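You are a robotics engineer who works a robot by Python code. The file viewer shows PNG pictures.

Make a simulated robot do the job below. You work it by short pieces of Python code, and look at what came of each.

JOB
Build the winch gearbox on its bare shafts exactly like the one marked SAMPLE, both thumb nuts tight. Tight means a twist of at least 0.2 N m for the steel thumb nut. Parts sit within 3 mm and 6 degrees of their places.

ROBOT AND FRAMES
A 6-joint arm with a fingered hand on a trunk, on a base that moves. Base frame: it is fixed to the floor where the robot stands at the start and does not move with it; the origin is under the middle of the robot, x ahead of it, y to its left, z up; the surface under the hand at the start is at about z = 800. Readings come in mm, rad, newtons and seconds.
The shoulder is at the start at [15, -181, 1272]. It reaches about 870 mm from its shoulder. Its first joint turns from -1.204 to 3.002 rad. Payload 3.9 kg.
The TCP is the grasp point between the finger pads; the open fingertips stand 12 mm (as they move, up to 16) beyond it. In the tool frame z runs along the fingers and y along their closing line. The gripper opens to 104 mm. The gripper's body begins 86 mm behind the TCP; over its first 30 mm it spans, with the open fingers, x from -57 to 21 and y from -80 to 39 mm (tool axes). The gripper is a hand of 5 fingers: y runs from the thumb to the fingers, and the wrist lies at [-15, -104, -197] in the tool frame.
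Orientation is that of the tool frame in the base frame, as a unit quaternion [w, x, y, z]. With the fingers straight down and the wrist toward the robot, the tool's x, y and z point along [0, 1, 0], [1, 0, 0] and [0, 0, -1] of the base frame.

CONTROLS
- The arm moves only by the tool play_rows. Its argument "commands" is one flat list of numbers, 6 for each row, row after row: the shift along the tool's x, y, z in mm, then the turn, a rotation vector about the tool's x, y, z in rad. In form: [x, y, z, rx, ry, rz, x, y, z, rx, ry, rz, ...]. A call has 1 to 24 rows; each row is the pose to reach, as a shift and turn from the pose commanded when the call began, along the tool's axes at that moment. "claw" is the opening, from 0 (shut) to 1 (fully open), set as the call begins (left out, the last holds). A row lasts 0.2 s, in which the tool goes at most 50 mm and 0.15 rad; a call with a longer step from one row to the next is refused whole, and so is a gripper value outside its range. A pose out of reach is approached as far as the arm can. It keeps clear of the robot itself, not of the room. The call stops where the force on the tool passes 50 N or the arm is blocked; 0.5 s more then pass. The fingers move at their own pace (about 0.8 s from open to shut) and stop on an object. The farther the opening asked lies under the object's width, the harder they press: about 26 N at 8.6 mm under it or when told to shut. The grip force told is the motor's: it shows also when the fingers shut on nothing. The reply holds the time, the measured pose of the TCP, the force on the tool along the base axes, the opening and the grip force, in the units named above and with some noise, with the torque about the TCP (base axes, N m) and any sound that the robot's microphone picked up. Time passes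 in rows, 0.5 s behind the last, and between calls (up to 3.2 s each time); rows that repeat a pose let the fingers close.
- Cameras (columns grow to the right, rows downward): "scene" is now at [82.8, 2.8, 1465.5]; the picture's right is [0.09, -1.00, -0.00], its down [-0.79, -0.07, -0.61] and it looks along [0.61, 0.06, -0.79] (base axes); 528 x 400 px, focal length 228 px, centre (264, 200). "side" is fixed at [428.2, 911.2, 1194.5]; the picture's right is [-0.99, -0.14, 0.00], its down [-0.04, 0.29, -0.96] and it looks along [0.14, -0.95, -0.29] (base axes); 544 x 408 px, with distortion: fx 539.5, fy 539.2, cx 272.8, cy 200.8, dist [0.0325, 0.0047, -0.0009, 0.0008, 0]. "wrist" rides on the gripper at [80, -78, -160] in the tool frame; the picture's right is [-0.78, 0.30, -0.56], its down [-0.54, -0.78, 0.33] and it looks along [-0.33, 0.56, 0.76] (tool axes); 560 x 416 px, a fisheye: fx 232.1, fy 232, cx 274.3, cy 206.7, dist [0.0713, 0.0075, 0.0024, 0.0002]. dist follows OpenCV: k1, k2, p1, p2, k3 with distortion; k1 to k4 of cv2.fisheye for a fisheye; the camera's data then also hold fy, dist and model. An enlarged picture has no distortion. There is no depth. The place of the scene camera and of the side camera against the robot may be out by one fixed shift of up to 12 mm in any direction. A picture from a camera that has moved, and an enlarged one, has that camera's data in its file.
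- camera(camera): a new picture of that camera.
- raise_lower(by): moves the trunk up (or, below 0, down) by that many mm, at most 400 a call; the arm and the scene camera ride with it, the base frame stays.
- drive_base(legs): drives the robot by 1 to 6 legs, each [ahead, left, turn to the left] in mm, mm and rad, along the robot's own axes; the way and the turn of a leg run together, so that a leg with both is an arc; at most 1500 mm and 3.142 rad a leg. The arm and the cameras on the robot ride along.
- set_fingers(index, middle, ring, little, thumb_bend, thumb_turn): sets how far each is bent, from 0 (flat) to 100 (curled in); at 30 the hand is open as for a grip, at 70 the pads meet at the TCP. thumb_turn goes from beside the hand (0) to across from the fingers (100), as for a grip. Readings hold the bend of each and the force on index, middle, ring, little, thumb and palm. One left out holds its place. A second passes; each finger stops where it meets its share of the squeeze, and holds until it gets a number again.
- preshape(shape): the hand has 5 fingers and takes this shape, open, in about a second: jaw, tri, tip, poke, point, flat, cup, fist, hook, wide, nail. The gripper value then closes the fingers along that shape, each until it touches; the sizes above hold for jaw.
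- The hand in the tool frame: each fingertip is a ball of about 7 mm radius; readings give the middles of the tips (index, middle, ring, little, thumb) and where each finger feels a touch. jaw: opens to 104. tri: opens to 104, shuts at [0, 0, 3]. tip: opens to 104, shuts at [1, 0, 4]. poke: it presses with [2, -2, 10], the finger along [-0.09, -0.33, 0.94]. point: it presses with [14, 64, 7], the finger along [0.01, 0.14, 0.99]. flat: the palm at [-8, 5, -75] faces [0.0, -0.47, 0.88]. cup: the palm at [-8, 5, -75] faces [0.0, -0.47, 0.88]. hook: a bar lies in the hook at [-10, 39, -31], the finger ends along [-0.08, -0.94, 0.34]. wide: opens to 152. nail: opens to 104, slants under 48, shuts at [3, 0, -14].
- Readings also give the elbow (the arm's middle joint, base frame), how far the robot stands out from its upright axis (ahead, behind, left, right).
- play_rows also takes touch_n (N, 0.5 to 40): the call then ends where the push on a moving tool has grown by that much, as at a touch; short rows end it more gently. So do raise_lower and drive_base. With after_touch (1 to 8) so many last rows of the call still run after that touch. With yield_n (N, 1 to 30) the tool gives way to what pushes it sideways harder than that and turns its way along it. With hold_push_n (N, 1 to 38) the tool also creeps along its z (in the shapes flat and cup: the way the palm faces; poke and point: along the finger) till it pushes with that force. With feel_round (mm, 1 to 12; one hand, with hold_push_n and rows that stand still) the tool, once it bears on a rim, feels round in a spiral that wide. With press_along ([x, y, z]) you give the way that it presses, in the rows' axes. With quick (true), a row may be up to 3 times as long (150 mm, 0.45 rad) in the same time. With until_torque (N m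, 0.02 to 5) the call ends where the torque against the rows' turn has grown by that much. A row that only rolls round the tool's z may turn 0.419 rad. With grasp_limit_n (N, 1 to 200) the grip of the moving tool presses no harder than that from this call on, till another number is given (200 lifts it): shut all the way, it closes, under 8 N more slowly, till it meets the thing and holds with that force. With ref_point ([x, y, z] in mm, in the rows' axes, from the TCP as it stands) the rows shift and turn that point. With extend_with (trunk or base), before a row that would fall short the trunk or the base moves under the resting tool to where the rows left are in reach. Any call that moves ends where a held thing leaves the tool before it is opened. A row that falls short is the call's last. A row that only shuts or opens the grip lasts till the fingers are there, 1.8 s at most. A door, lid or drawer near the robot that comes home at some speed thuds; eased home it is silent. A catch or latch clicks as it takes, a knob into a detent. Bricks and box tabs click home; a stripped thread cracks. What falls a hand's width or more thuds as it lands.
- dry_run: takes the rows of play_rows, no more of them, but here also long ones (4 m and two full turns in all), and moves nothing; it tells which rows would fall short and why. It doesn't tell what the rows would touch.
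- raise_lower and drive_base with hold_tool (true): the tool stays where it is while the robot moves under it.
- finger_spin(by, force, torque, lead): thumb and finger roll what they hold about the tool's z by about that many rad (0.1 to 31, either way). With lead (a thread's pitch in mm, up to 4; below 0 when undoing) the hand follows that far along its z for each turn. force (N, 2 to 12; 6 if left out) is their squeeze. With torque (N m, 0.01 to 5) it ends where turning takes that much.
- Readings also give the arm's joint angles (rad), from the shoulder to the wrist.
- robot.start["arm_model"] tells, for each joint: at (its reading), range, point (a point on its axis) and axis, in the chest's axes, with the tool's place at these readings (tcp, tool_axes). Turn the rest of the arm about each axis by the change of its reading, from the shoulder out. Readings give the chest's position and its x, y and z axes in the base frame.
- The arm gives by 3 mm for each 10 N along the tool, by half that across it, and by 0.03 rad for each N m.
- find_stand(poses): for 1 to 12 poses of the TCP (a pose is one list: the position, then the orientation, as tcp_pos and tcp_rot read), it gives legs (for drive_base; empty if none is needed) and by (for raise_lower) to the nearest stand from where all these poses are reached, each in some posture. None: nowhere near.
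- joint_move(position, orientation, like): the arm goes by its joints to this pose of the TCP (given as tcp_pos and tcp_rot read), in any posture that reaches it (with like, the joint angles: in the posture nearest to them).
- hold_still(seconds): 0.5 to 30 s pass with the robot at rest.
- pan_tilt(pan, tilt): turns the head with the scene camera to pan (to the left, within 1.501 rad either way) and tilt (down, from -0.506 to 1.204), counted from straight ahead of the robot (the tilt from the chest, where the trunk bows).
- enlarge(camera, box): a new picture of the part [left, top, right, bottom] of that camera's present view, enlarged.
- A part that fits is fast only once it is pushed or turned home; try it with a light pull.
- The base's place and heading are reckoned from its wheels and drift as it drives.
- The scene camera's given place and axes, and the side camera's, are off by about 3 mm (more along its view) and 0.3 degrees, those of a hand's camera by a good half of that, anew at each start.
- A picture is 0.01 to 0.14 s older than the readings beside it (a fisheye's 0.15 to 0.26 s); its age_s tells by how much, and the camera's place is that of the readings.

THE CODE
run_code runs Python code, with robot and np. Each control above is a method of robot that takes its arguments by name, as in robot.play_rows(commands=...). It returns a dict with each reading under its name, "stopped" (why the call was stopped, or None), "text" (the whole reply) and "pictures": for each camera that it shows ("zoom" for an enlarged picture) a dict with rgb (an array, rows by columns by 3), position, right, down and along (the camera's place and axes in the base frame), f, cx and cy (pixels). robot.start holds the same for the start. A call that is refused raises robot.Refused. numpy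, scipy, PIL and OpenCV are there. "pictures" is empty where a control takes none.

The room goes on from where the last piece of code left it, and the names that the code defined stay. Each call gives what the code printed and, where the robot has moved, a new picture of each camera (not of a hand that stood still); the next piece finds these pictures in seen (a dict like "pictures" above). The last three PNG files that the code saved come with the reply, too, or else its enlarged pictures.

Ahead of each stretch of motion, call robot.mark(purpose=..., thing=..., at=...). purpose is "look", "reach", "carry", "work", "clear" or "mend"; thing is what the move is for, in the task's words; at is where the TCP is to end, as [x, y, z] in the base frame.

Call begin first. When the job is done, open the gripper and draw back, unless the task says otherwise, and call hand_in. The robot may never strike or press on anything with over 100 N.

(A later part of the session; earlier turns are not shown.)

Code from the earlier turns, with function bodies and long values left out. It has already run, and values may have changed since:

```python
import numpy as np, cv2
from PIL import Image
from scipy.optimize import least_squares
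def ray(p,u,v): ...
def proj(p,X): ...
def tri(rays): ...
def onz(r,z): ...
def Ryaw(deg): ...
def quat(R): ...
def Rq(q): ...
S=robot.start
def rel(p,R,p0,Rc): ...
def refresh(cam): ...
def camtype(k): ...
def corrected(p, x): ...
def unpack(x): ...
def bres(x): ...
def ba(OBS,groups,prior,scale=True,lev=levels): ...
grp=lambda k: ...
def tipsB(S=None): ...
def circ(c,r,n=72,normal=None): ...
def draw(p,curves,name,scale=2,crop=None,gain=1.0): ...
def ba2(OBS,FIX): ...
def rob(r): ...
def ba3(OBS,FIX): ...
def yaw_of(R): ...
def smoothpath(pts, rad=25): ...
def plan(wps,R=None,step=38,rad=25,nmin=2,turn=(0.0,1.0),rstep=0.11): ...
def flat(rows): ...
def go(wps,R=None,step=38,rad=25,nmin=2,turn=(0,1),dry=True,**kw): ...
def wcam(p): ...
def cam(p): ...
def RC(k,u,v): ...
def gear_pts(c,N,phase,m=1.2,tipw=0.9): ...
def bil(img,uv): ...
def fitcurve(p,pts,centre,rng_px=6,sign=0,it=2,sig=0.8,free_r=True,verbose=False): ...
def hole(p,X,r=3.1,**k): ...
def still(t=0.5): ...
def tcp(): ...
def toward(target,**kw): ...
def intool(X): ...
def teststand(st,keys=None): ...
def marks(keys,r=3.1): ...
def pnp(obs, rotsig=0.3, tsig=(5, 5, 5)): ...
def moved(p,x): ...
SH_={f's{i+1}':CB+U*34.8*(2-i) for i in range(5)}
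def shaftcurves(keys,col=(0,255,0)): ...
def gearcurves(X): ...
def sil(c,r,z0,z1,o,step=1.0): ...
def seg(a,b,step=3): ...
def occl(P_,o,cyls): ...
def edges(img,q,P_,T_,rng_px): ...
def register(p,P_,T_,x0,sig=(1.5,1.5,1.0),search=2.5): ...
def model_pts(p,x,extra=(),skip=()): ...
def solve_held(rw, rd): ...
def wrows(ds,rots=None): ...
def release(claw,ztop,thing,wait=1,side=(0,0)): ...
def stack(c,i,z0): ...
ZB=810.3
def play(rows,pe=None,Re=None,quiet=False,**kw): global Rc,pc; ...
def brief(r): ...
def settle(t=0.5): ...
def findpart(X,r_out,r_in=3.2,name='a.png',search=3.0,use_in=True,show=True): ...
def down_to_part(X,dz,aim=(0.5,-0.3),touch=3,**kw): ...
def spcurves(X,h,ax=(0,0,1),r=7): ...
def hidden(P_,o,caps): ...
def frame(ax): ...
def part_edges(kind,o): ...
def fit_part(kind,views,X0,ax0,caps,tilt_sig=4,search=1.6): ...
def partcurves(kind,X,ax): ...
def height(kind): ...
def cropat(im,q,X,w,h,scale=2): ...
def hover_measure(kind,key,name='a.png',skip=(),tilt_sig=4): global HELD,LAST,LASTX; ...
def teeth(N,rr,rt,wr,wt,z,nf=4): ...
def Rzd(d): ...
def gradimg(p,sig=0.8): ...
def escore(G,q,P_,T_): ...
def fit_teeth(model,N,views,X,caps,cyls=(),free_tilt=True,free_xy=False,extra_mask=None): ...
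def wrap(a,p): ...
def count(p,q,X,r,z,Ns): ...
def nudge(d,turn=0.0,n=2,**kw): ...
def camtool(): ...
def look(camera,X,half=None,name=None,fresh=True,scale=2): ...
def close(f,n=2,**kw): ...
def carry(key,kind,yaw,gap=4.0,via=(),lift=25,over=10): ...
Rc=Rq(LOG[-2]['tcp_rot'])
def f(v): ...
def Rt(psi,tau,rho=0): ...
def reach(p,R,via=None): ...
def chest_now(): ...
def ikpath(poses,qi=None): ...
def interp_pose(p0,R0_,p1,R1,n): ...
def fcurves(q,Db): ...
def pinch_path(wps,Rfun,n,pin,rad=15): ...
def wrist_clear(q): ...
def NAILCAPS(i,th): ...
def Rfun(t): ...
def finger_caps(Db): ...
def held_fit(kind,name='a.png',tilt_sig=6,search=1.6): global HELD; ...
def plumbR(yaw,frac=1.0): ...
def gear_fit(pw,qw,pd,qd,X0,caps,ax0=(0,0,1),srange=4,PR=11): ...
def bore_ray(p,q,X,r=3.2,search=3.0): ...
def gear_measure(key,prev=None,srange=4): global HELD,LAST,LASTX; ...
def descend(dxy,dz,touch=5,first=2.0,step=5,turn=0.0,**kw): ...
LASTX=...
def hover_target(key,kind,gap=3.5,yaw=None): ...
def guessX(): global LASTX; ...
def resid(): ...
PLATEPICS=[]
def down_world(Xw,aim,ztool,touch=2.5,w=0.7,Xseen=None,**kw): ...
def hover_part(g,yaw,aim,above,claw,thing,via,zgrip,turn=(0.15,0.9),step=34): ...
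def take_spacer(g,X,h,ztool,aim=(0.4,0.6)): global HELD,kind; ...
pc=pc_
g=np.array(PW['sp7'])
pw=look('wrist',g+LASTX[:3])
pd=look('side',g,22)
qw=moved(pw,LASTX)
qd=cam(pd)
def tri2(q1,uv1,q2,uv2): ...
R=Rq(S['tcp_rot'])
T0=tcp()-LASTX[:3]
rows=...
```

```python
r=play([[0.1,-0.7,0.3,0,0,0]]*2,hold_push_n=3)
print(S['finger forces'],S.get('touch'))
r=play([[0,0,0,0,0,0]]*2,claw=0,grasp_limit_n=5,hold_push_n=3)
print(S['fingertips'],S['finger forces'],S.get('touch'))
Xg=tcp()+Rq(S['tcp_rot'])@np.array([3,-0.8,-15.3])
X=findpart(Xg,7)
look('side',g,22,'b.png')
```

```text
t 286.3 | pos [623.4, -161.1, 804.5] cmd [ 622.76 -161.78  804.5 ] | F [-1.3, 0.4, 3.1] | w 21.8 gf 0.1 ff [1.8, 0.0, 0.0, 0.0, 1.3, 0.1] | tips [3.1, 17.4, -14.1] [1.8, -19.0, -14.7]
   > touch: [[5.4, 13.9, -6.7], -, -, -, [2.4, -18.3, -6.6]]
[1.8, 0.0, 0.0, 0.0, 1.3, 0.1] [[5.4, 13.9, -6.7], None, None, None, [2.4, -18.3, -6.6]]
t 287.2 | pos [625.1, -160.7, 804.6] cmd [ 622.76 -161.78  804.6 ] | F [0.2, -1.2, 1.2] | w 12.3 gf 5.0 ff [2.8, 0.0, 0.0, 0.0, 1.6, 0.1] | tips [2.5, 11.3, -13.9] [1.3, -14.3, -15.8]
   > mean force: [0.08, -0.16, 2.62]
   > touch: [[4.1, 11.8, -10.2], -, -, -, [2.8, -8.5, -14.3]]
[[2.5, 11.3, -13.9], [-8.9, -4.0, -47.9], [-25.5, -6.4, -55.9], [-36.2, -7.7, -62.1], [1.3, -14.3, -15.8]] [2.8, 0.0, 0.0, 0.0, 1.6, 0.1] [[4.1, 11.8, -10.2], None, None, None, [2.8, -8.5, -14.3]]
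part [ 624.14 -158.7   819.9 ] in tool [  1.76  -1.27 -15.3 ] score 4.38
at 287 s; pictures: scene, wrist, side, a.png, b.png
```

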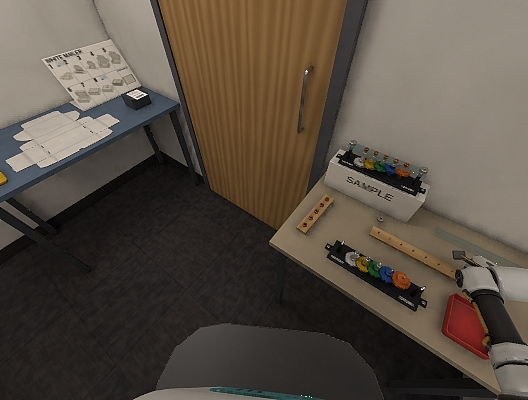

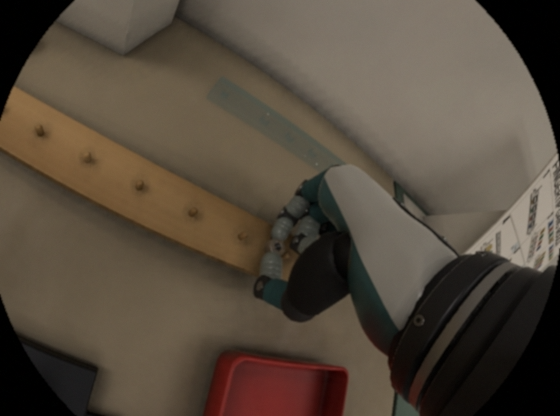

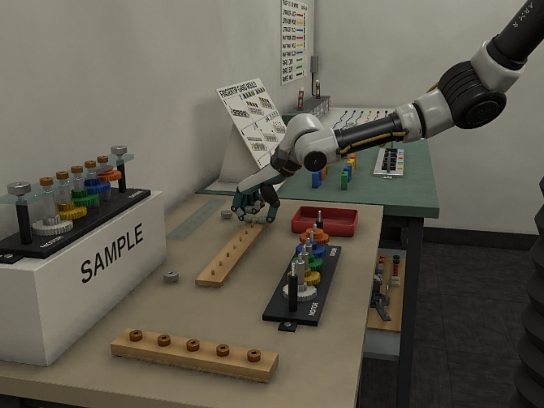

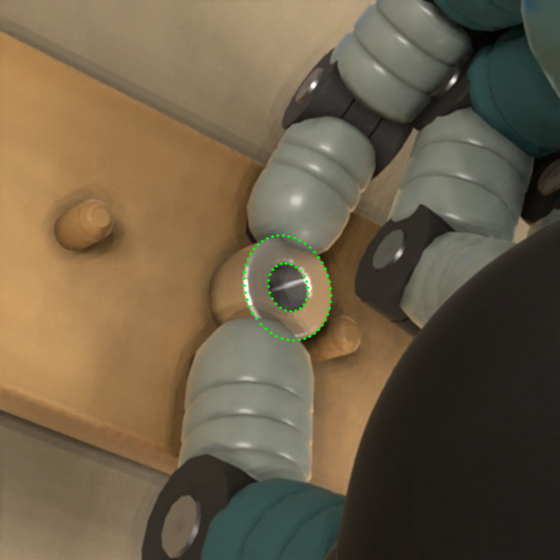

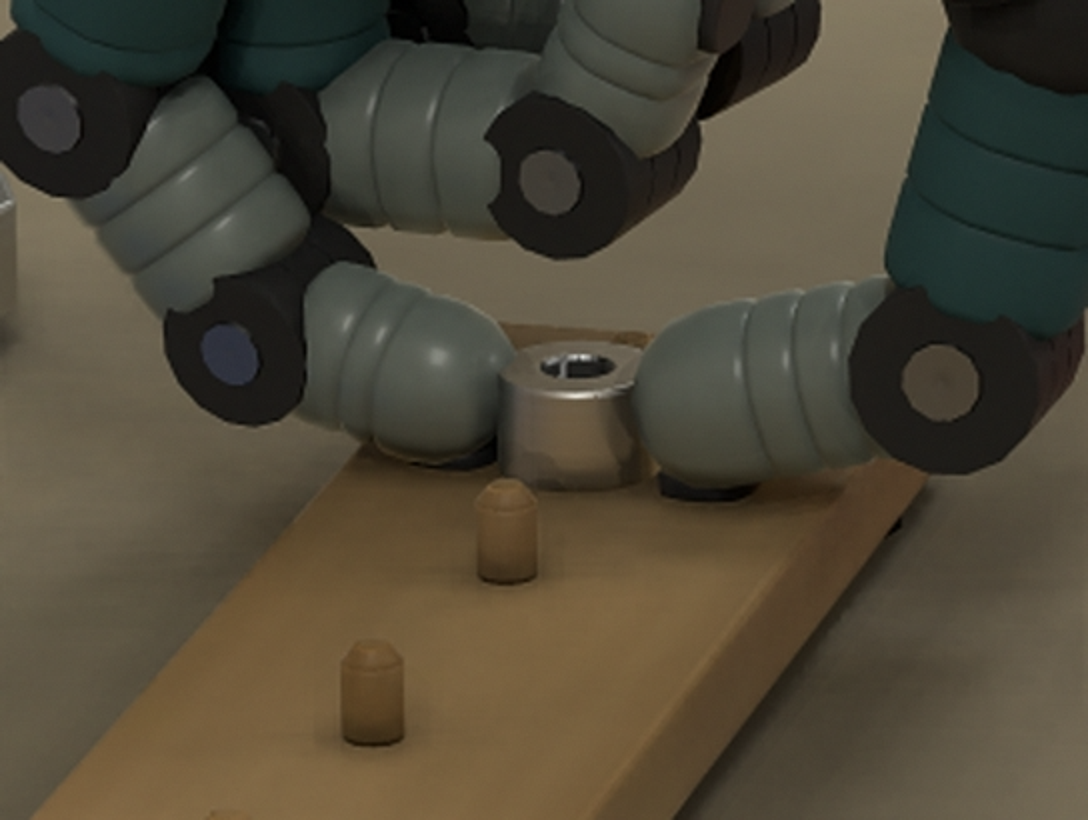

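```python
pc[2]=805.5
robot.mark(purpose='carry',thing='9 mm spacer',at=[489.0,50.0,853.0])
r=play(wrows([[0,0,3],[0,0,8],[0,0,11]]));settle()
print(S['fingertips'],S['finger forces'],S.get('touch'))
kind=('spacer',9);guessX();HELD=(np.array([2.0,-1.2,-15.3]),np.array([0,0,-1.0]))
held_fit(kind,search=2.5)
look('side',g+[0,0,8],18,'b.png')
```

```text
t 288.4 | pos [623.7, -161.4, 814.1] cmd [ 622.76 -161.78  816.5 ] | F [-0.7, 0.1, -0.5] | w 9.6 gf 5.3 ff [3.7, 0.1, 0.1, 0.1, 3.7, 0.0] | tips [2.4, 10.5, -13.6] [2.8, -13.7, -15.4]
   > touch: [[2.1, 6.0, -14.1], -, -, -, [3.9, -6.7, -14.8]]
[[2.4, 10.5, -13.6], [-9.1, -3.3, -57.2], [-24.8, -6.1, -64.1], [-35.9, -5.6, -70.5], [2.8, -13.7, -15.4]] [3.7, 0.0, 0.0, 0.0, 3.7, 0.1] [[1.5, 5.9, -12.8], None, None, None, [2.7, -6.9, -15.3]]
slide 0.31 inl ['0.64/56', '0.74/58'] | tilt deg [ 3.74 -2.48] | in tool [  1.49  -0.36 -14.05] [-1.61  4.33]
at 289 s; pictures: scene, wrist, side, a.png, b.png
```

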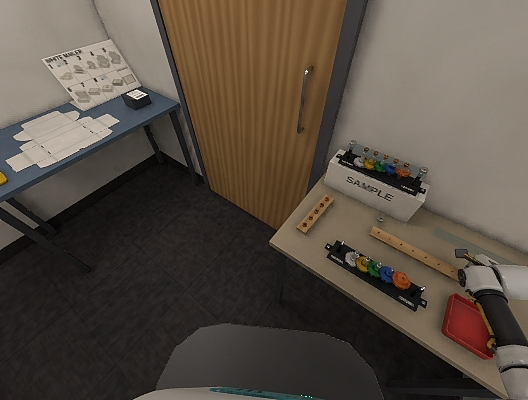

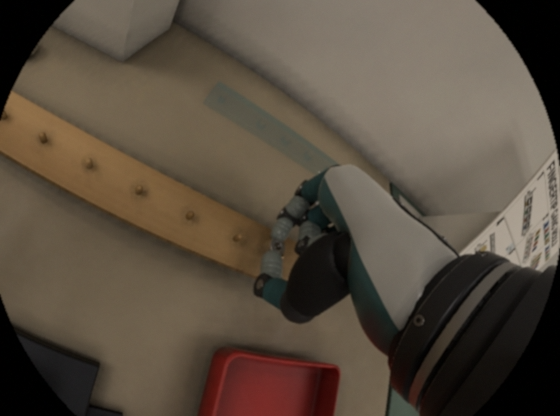

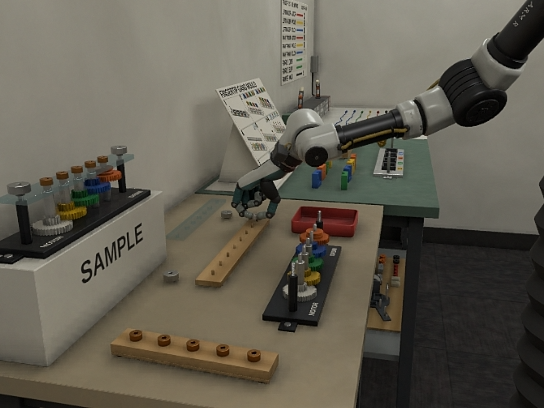

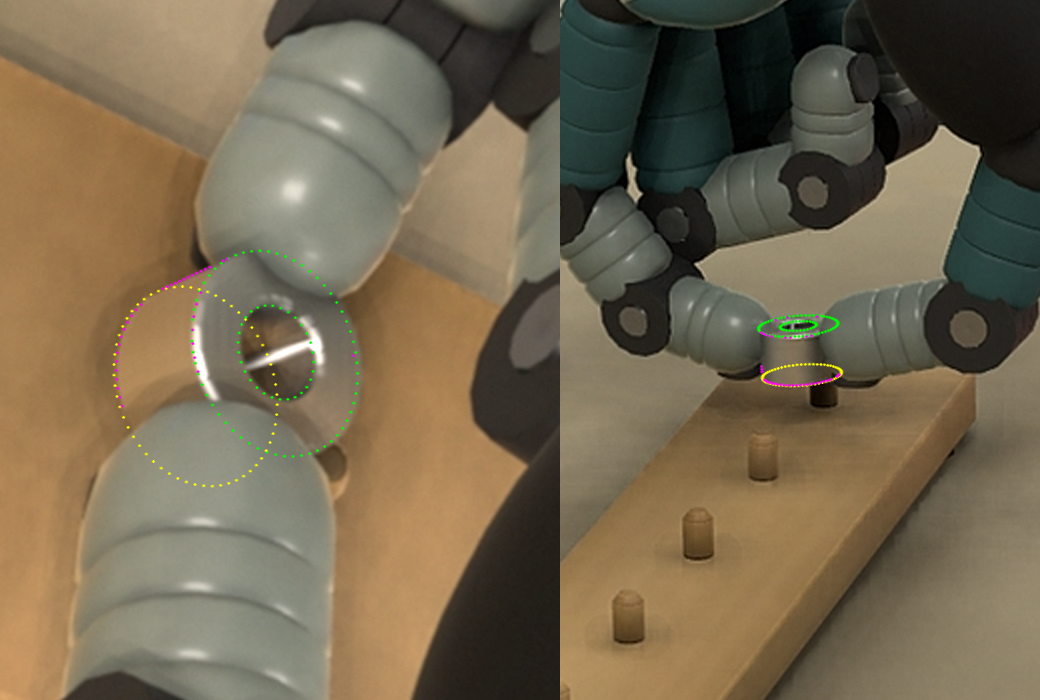

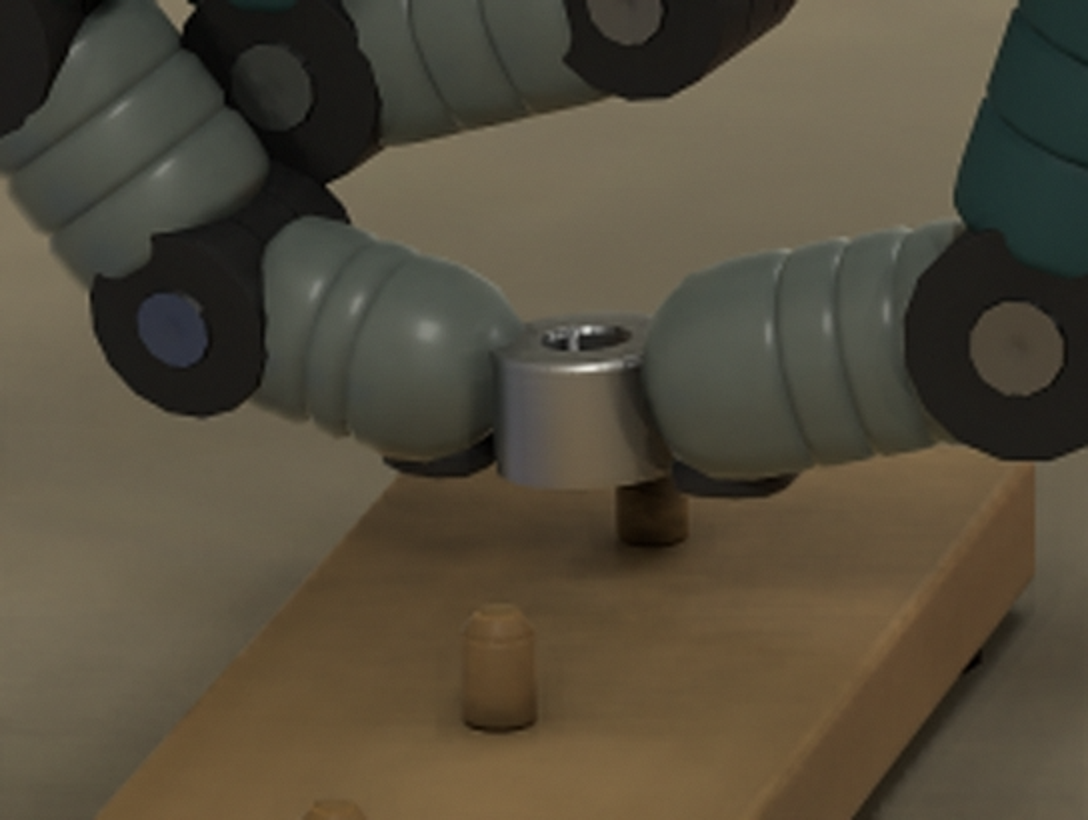

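```python
pc[2]-=1.2;HELD=(np.array([1.7,-0.5,-15.1]),HELD[1])
Rg=plumbR(38,0.7);t=hover_target('s4',kind,3.5,Rg);top=t[2]+9;print(t)
r=go([[pc[0],pc[1],pc[2]+28],[600,-70,862],[565,35,top],[t[0],t[1],top],t],R=Rg,rad=30,step=26,turn=(0.12,0.8))
settle();print(S['finger forces'],S['fingertips']);guessX()
e=hover_measure(kind,'s4');print('residual',resid())
```

```text
[490.83  50.49 874.98]
t 292.4 | pos [491.5, 50.0, 875.0] cmd [490.83  50.49 874.98] | F [-0.2, 0.3, 0.9] | w 8.3 gf 5.1 ff [4.2, 0.1, 0.0, 0.0, 4.0, 0.0] | tips [4.0, 9.6, -13.7] [3.4, -14.1, -14.8]
   > touch: [[2.7, 5.3, -11.6], -, -, -, [2.9, -7.9, -14.2]]
[4.2, 0.0, 0.0, 0.0, 4.2, 0.0] [[4.0, 9.6, -13.7], [-9.1, -3.3, -57.2], [-25.0, -5.2, -64.7], [-36.4, -6.0, -70.5], [3.4, -14.1, -14.8]]
reg [-1.4  -2.71  0.65] inl 0.89/47 | slide 0.28 inl ['0.69/51', '0.84/50'] | tilt deg [-1.29  0.68] | in tool [  2.78  -2.51 -15.91]
bottom off shaft [-1.46 -0.12  3.82] top off [-1.66 -0.01 12.82]
residual [ 0.63  0.32 -0.18]
at 293 s; pictures: scene, wrist, side, a.png
```

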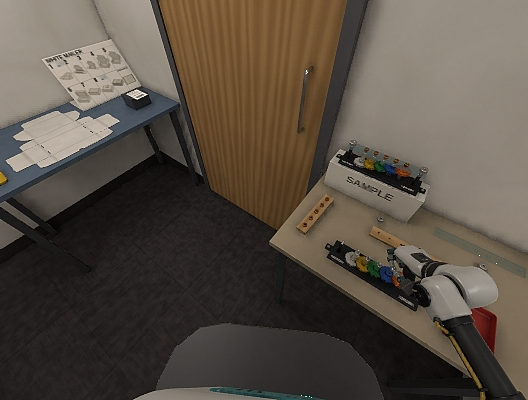

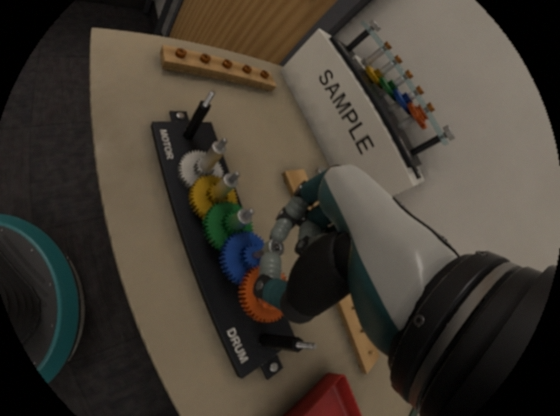

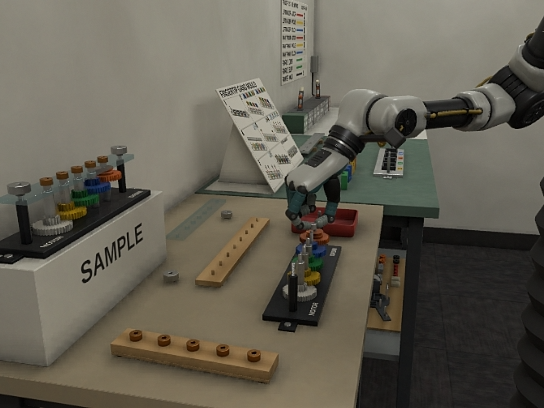

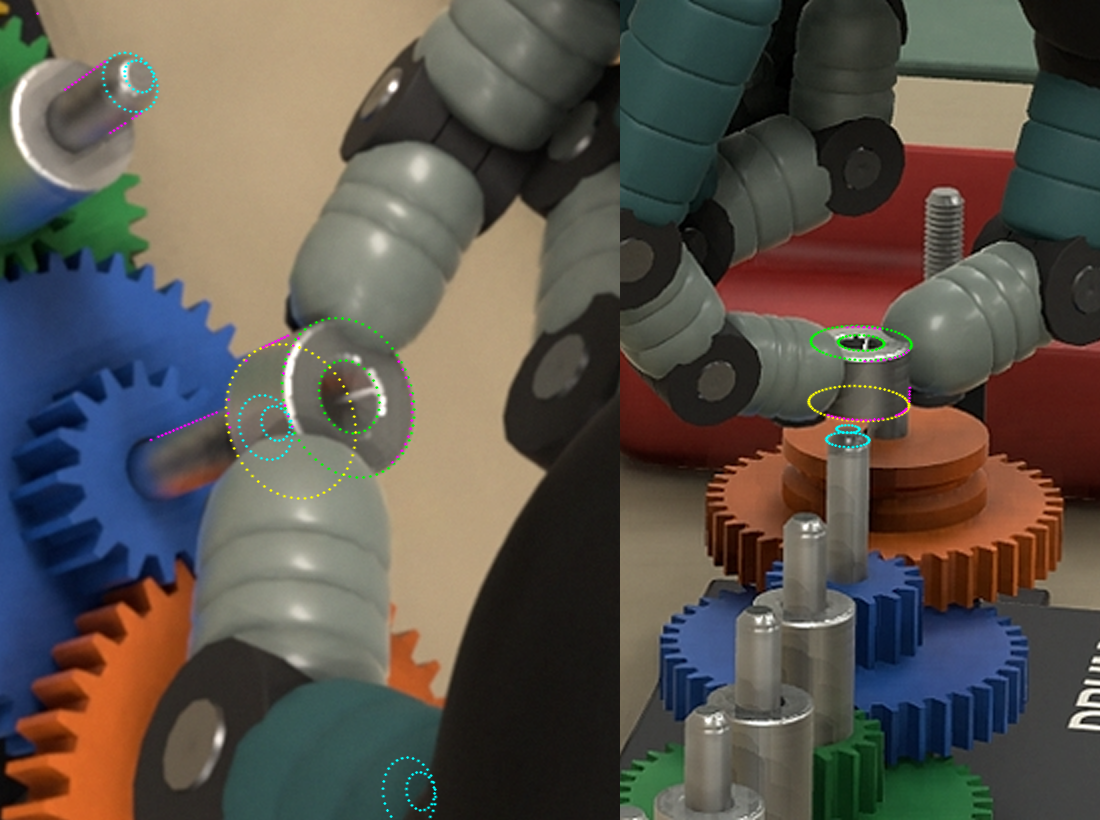

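```python
z0=pc[2];dz=e[2]+877.15-(ZB+45)-3.0
r=descend([1.7,0.25],dz,touch=2.5,first=2.2,step=4)
print('went',z0-pc[2],'of',dz,S['finger forces'])
look('wrist',tcp()+[0,0,12],50,'a.png',scale=2)
look('side',tcp()+[0,0,12],35,'b.png')
```

```text
t 295.0 | pos [493.6, 51.0, 852.1] cmd [492.53  50.74 852.31] | F [-0.8, -0.7, 0.4] | w 8.0 gf 5.6 ff [4.0, 0.0, 0.0, 0.0, 4.0, 0.1] | tips [4.0, 9.6, -13.7] [3.4, -14.1, -14.8]
   > touch: [[3.5, 4.6, -13.0], -, -, -, [3.2, -8.0, -14.0]]
went 22.673181954318807 of 22.673181954318807 [4.0, 0.0, 0.0, 0.0, 4.0, 0.1]
at 295 s; pictures: scene, wrist, side, a.png, b.png
```

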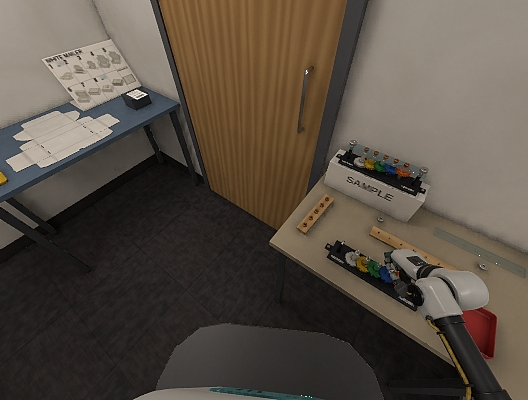

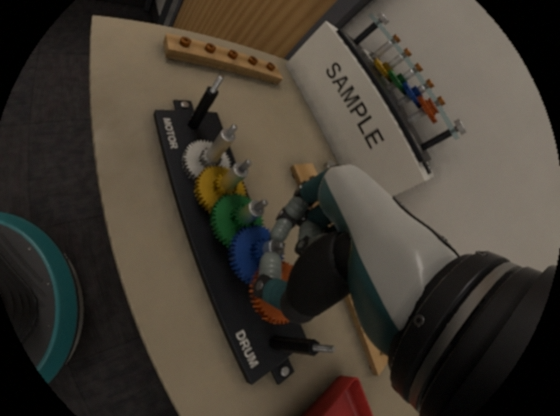

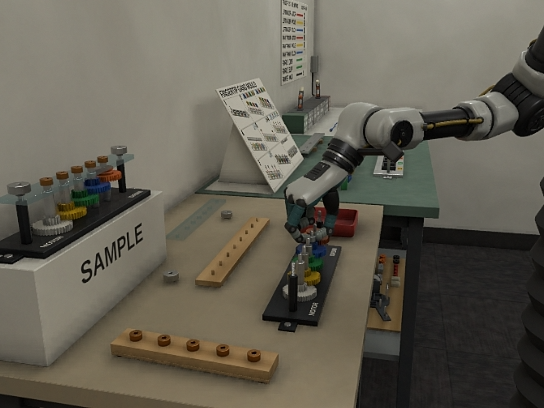

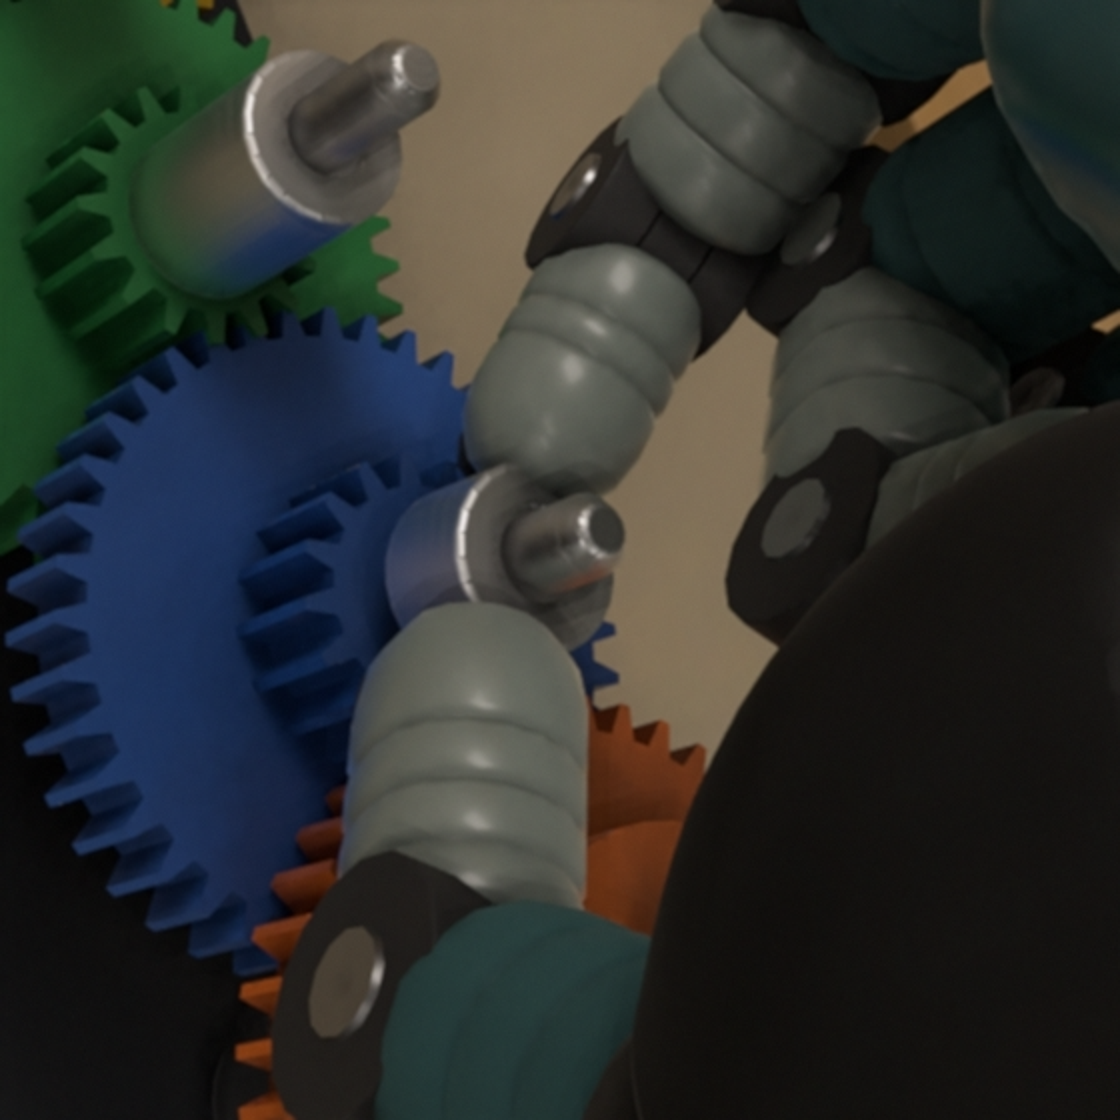

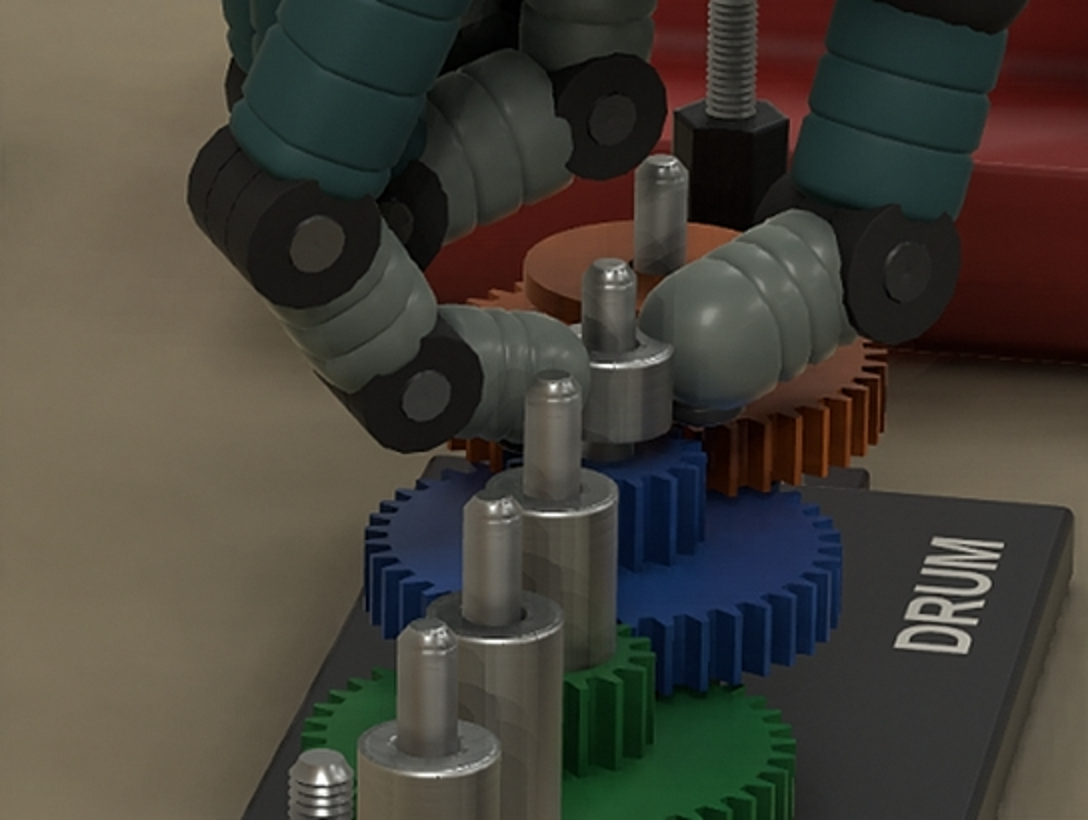

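```python
s3=SH_['s3']
tests={'plate_pick':([758,-207,795],-5.4),'plate_up':([758,-207,830],-5.4),'plate_hover':([s3[0],s3[1]-3,886],-5.4),'plate_seat':([s3[0],s3[1]-3,859],-5.4),
 'b0':([694,325,812],50),'b2':([615,338,812],55),'b4':([536,351,812],60),'b4y45':([536,351,812],45),
 's1_hi':([*SH_['s1'][:2],886],38),'s5_hi':([*SH_['s5'][:2],886],30),'s5_hi0':([*SH_['s5'][:2],886],10),
 'nutL':([718.7,116,800],20),'nutR':([699.8,-218,800],-15),'pM':([*SH_['pM'][:2],905],38),'pMlow':([*SH_['pM'][:2],870],38),'pD':([*SH_['pD'][:2],905],5),'pDlow':([*SH_['pD'][:2],870],5)}
for nm,(p,yw) in tests.items():
    out=[]
    for h in (0,35,70,100,130):
        t=reach(np.array(p,float)+[0,0,h],Ryaw(yw),via=(np.array([600,60,930.+h/2]),Ryaw(20)))
        out.append('ok' if t=='ok' else t[:48])
    print(nm,out)
```

```text
plate_pick ['row 2: the arm is stretched; short by 86.0 mm an', 'row 2: the arm is stretched; short by 66.0 mm an', 'row 2: the arm is stretched; short by 48.0 mm an', 'row 2: the arm is stretched; short by 32.0 mm an', 'row 2: the arm is stretched; short by 19.0 mm an']
plate_up ['row 2: the arm is stretched; short by 66.0 mm an', 'row 2: the arm is stretched; short by 48.0 mm an', 'row 2: the arm is stretched; short by 31.0 mm an', 'row 2: the arm is stretched; short by 18.0 mm an', 'row 2: the arm is stretched; short by 5.0 mm and']
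plate_hover ['ok', 'ok', 'ok', 'ok', 'ok']
plate_seat ['ok', 'ok', 'ok', 'ok', 'ok']
b0 ['row 2: the arm is stretched; short by 36.0 mm an', 'row 2: the arm is stretched; short by 16.0 mm an', 'ok', 'ok', 'ok']
b2 ['ok', 'ok', 'ok', 'ok', 'ok']
b4 ['ok', 'ok', 'ok', 'ok', 'ok']
b4y45 ["row 2: the arm would meet the robot's body; shor", "row 2: the arm would meet the robot's body; shor", "row 2: the arm would meet the robot's body; shor", "row 2: the arm would meet the robot's body; shor", "row 2: the arm would meet the robot's body; shor"]
s1_hi ['ok', 'ok', 'ok', 'ok', 'ok']
s5_hi ['ok', 'ok', "row 2: the arm can't take that pose from this po", "row 2: the arm can't take that pose from this po", "row 2: the arm can't take that pose from this po"]
s5_hi0 ['ok', 'ok', 'ok', "row 2: the arm can't take that pose from this po", "row 2: the arm can't take that pose from this po"]
nutL ['ok', 'ok', 'ok', 'ok', 'ok']
nutR ['row 2: the arm is stretched; short by 26.0 mm an', 'ok', 'ok', 'ok', 'ok']
pM ['ok', 'ok', 'ok', 'ok', 'ok']
pMlow ['ok', 'ok', 'ok', 'ok', 'ok']
pD ['ok', "row 2: the arm can't take that pose from this po", "row 2: the arm can't take that pose from this po", "row 2: the arm can't take that pose from this po", "row 2: the arm can't take that pose from this po"]
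pDlow ['ok', 'ok', "row 2: the arm can't take that pose from this po", "row 2: the arm can't take that pose from this po", "row 2: the arm can't take that pose from this po"]
at 295 s; pictures: scene, wrist, side
```

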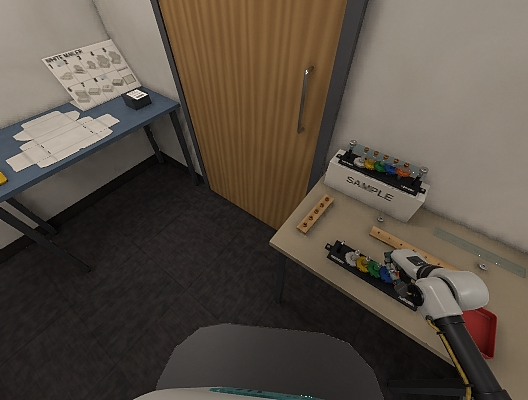

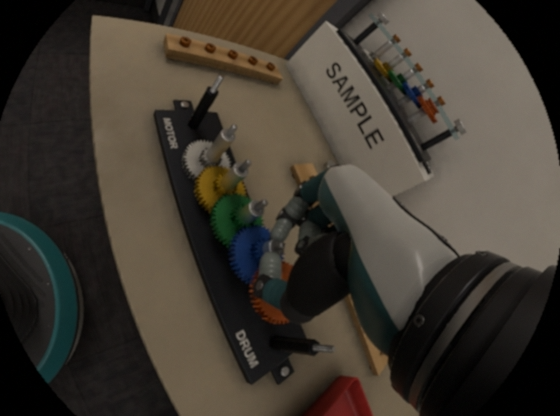

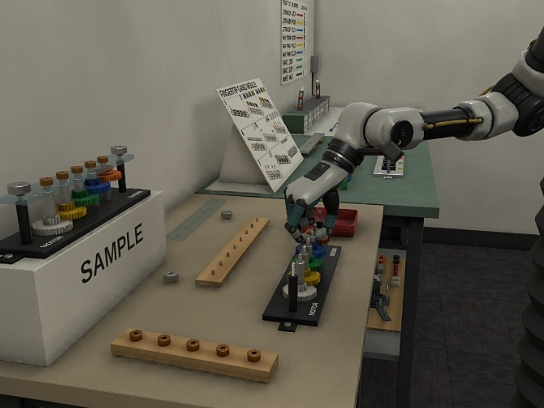

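```python
print(robot.start['chest position'],robot.start['chest axes'],robot.start['trunk travel left (down, up)'])
print(robot.start['arm_model'])
rows=[rel(np.array([600,60,930.]),Ryaw(20),pc,Rc),rel(np.array([758,-207,795.]),Ryaw(-5.4),pc,Rc)]
print(robot.dry_run(commands=flat(rows))['text'])
def pose7(p,yw): return [float(v) for v in p]+[float(v) for v in quat(Ryaw(yw))]
for names in (['plate_pick'],['plate_pick','plate_hover','plate_seat'],['plate_pick','plate_hover','plate_seat','nutR','pD','pDlow'],['plate_pick','plate_hover','b0','b4','s1_hi','s5_hi','nutL','nutR','pM','pD']):
    try:
        r_=robot.find_stand(poses=[pose7(*tests[n]) for n in names]);print(names,r_['text'][:300])
    except Exception as ex: print(names,ex)
```

```text
[-24.7, -3.5, 1270.5] [[0.9998, 0.0001, -0.0196], [0.0, 1.0, 0.0032], [0.0196, -0.0032, 0.9998]] [-375.0, 82.0]
{'at': [0.40212, 0.86307, 0.0, 2.3082, -2.28882, 1.80345, -2.59042], 'range': [[-1.15192, 2.96706], [-0.40143, 2.56563], [0.0, 0.0], [0.03491, 2.51327], [-2.86234, 2.86234], [-2.00713, 2.00713], [-3.00197, 3.00197]], 'point': [[39.4, -107.6, 1.4], [39.4, -177.3, 1.6], [64.7, -252.9, -57.5], [151.1, -429.3, -183.8], [224.7, -396.4, -122.2], [304.3, -238.2, -0.1], [338.3, -238.4, -43.3]], 'axis': [[-0.0001, -1.0, 0.0032], [-0.9201, -0.0012, -0.3918], [0.0, 0.0, 0.0], [-0.2977, -0.6479, 0.7012], [0.5098, 0.5131, 0.6906], [-0.4119, 0.8503, -0.3276], [0.6174, -0.004, -0.7867]], 'slides': [False, False, False, False, False, False, False], 'tcp': [412.6, -224.2, -195.3], 'tool_axes': [[0.0, 1.0, -0.0051], [0.9998, 0.0001, 0.0196], [0.0196, -0.0051, -0.9998]]}
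would fall short: row 2 (row 2: the arm is stretched; short by 86.0 mm and 0.122 rad; the last pose is in reach with the trunk moved by -250.0 mm; with extend_with the robot looks for a place from which the rows are in reach)
fingertips at the last pose, as now bent (base frame): [[769.0, -204.0, 809.0], [755.0, -215.0, 852.0], [751.0, -231.0, 859.0], [749.0, -243.0, 865.0], [745.0, -202.0, 810.0]]
['plate_pick'] legs: [[75.0, -150.0, 0.0]]
by: -100.0
['plate_pick', 'plate_hover', 'plate_seat'] legs: [[0.0, -225.0, 0.0], [0.0, 0.0, 0.262]]
by: -100.0
['plate_pick', 'plate_hover', 'plate_seat', 'nutR', 'pD', 'pDlow'] legs: [[0.0, -150.0, 0.0]]
by: -100.0
['plate_pick', 'plate_hover', 'b0', 'b4', 's1_hi', 's5_hi', 'nutL', 'nutR', 'pM', 'pD'] legs: None
by: None
at 295 s; pictures: scene, wrist, side
```

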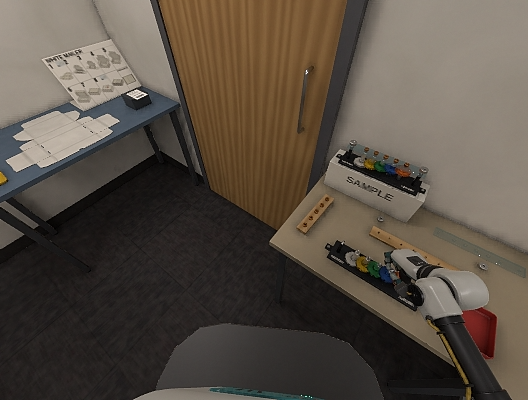

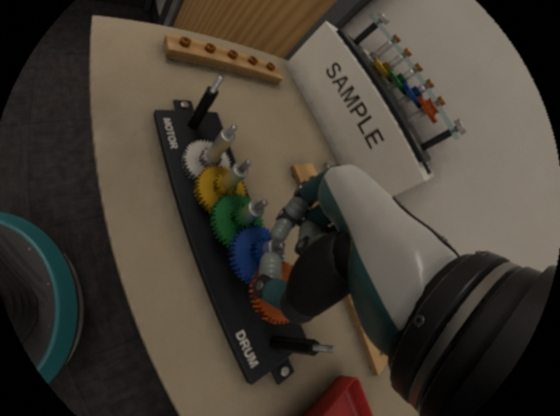

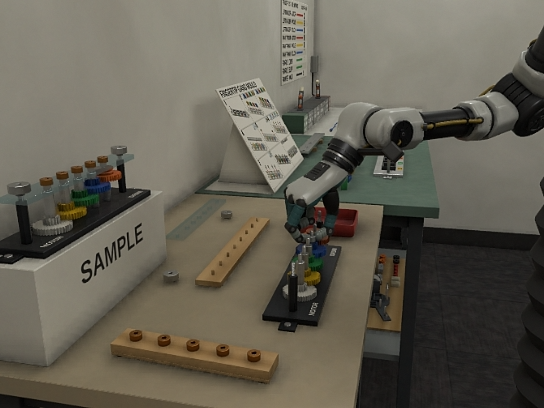

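```python
Q=[moved(p_,p_['x']) for p_ in PLATEPICS]
def W(i,u,v,z): return onz(ray(Q[i],u,v),z)
print('wall foot',W(0,135,215,800.5),W(0,300,288,800.5),W(0,550,452,800.5),W(1,220,2,800.5),W(1,555,222,800.5),W(2,275,2,800.5),W(2,555,186,800.5),W(3,270,2,800.5),W(3,555,186,800.5))
for i in range(4):
    im=PLATEPICS[i]['rgb'].astype(float);im=np.clip((im-im.mean())*2.6+130,0,255).astype(np.uint8)
    PLATEPICS[i]['enh']=im
Image.fromarray(np.hstack([cv2.resize(PLATEPICS[3]['enh'][150:500,60:480],None,fx=2,fy=2,interpolation=cv2.INTER_CUBIC),cv2.resize(PLATEPICS[0]['enh'][210:560,260:560],None,fx=2,fy=2,interpolation=cv2.INTER_CUBIC)])).save('a.png')
Image.fromarray(cv2.resize(PLATEPICS[2]['enh'],None,fx=2,fy=2,interpolation=cv2.INTER_CUBIC)).save('b.png')
pl=look('side',np.array([762,-170,805.]),32,'c.png')
```

```text
wall foot [851.06  19.25 800.5 ] [868.96 -29.16 800.5 ] [ 853.71 -167.51  800.5 ] [ 860.25 -104.07  800.5 ] [ 850.31 -192.54  800.5 ] [ 852.16 -194.59  800.5 ] [ 843.7  -272.03  800.5 ] [ 841.15 -301.64  800.5 ] [ 832.18 -396.05  800.5 ]
at 295 s; pictures: a.png, b.png, c.png
```

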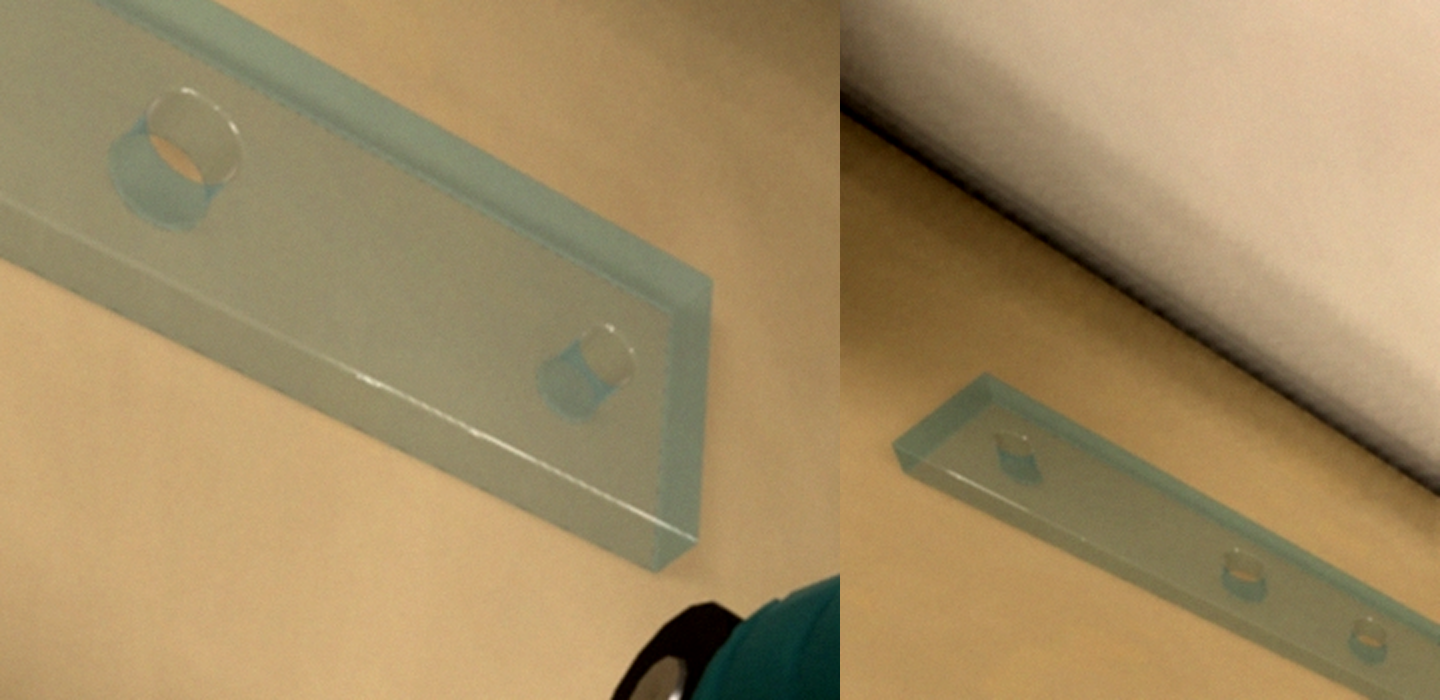

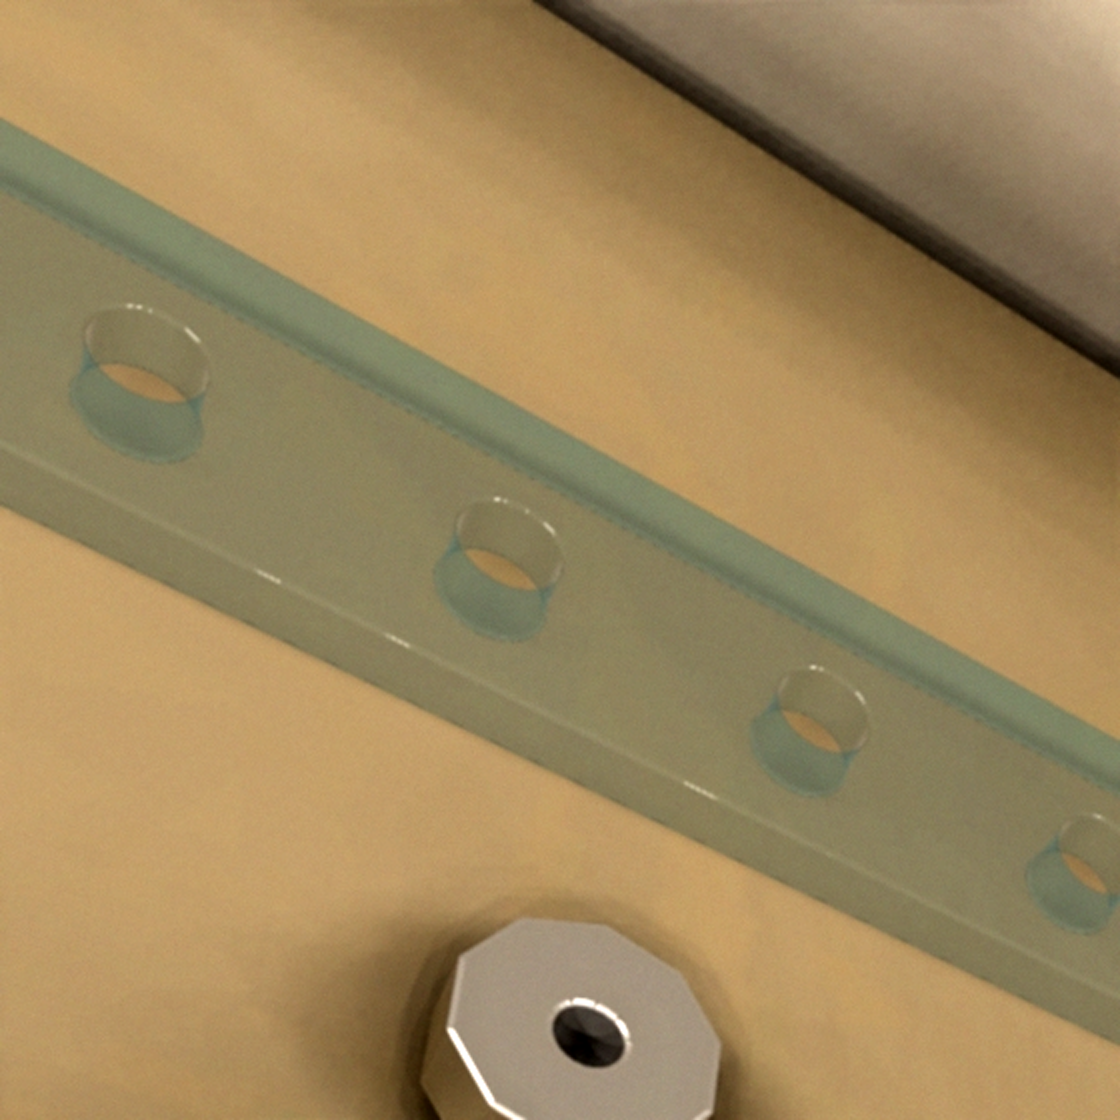

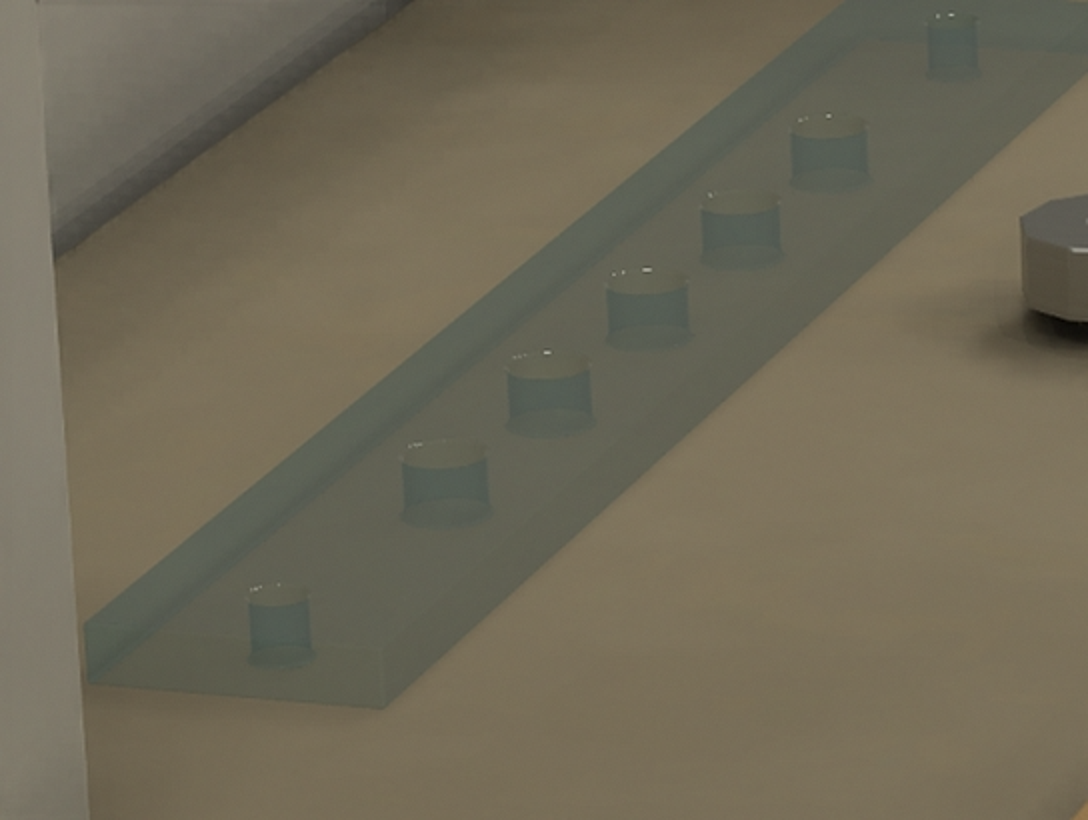

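```python
qs=cam(pl)
PH=np.linalg.norm(SH_['pM'][:2]-SH_['pD'][:2])/2;SPC=np.linalg.norm(SH_['s1'][:2]-SH_['s5'][:2])/4;print(PH,SPC,np.degrees(np.arctan2(*(SH_['pM']-SH_['pD'])[:2])))
# plate frame: a along the length (to the left), b across (away from the robot), top at z=T
obs=[(Q[3],(415.5,289),(-1,1,1)),(Q[3],(409,420),(-1,-1,1)),(Q[3],(388.5,436),(-1,-1,0)),(Q[3],(363.5,330),(-PH,0,1)),(Q[3],(347,342.5),(-PH,0,0)),(Q[3],(157,218.5),(-2*SPC,0,1)),(Q[3],(140,240),(-2*SPC,0,0)),
 (Q[0],(333.5,396),(1,1,1)),(Q[0],(286,432.5),(1,-1,1)),(Q[0],(292.5,446),(1,-1,0)),(Q[0],(347,433),(PH,0,1)),
 (Q[2],(73,177),(SPC,0,1)),(Q[2],(255,272.5),(0,0,1)),(Q[2],(412,354.5),(-SPC,0,1)),(Q[2],(68.5,206),(SPC,0,0)),(Q[2],(247,297),(0,0,0)),(Q[2],(402,375),(-SPC,0,0))]
sd=[((85,625),(1,1,1)),((383,648),(1,-1,1)),((88,682),(1,1,0)),((385,710),(1,-1,0)),((279,595),(PH,0,1)),((281,656),(PH,0,0)),((444,454),(2*SPC,0,1)),((548,364),(SPC,0,1)),((648,282),(0,0,1)),((740,202),(-SPC,0,1)),((829,125),(-2*SPC,0,1)),((952,20),(-PH,0,1))]
def ppt(x,k):
    a,b,c=k
    if abs(a)==1 and abs(b)==1: a*=x[3]/2;b*=x[4]/2
    R=Ryaw(x[2]);return np.array([x[0],x[1],800.5+c*x[5]])+R[:,0]*a+R[:,1]*b
def f(x):
    o=[(proj(q,ppt(x,k)+x[6:9])-uv) for q,uv,k in obs]+[(proj(qs,ppt(x,k))-np.array(uv)/2) for uv,k in sd]
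    return np.r_[np.concatenate([np.ravel(v) for v in o]),x[6:9]/1.0]
r_=least_squares(f,[760,-203,-5.4,270,30,8,0,0,0],loss='soft_l1');print(r_.x,np.abs(r_.fun).max(),np.sqrt((r_.fun**2).mean()))
PLATE=r_.x
k_=qs['f']/((ppt(PLATE,(PH,0,1))-qs['position'])@qs['along']);print('post hole d',(311-249)/2/k_,'big hole d',(488-402)/2/(qs['f']/((ppt(PLATE,(2*SPC,0,1))-qs['position'])@qs['along'])))
```

```text
121.59999999999998 34.79999999999998 5.330333395308119
[ 760.01 -203.72   -5.37  270.23   37.51    7.55    0.73    1.11   -0.77] 2.5737476122133103 0.9363283595365169
post hole d 7.399613572548419 big hole d 10.717157981082545
at 295 s; pictures: none, as the robot has not moved
```

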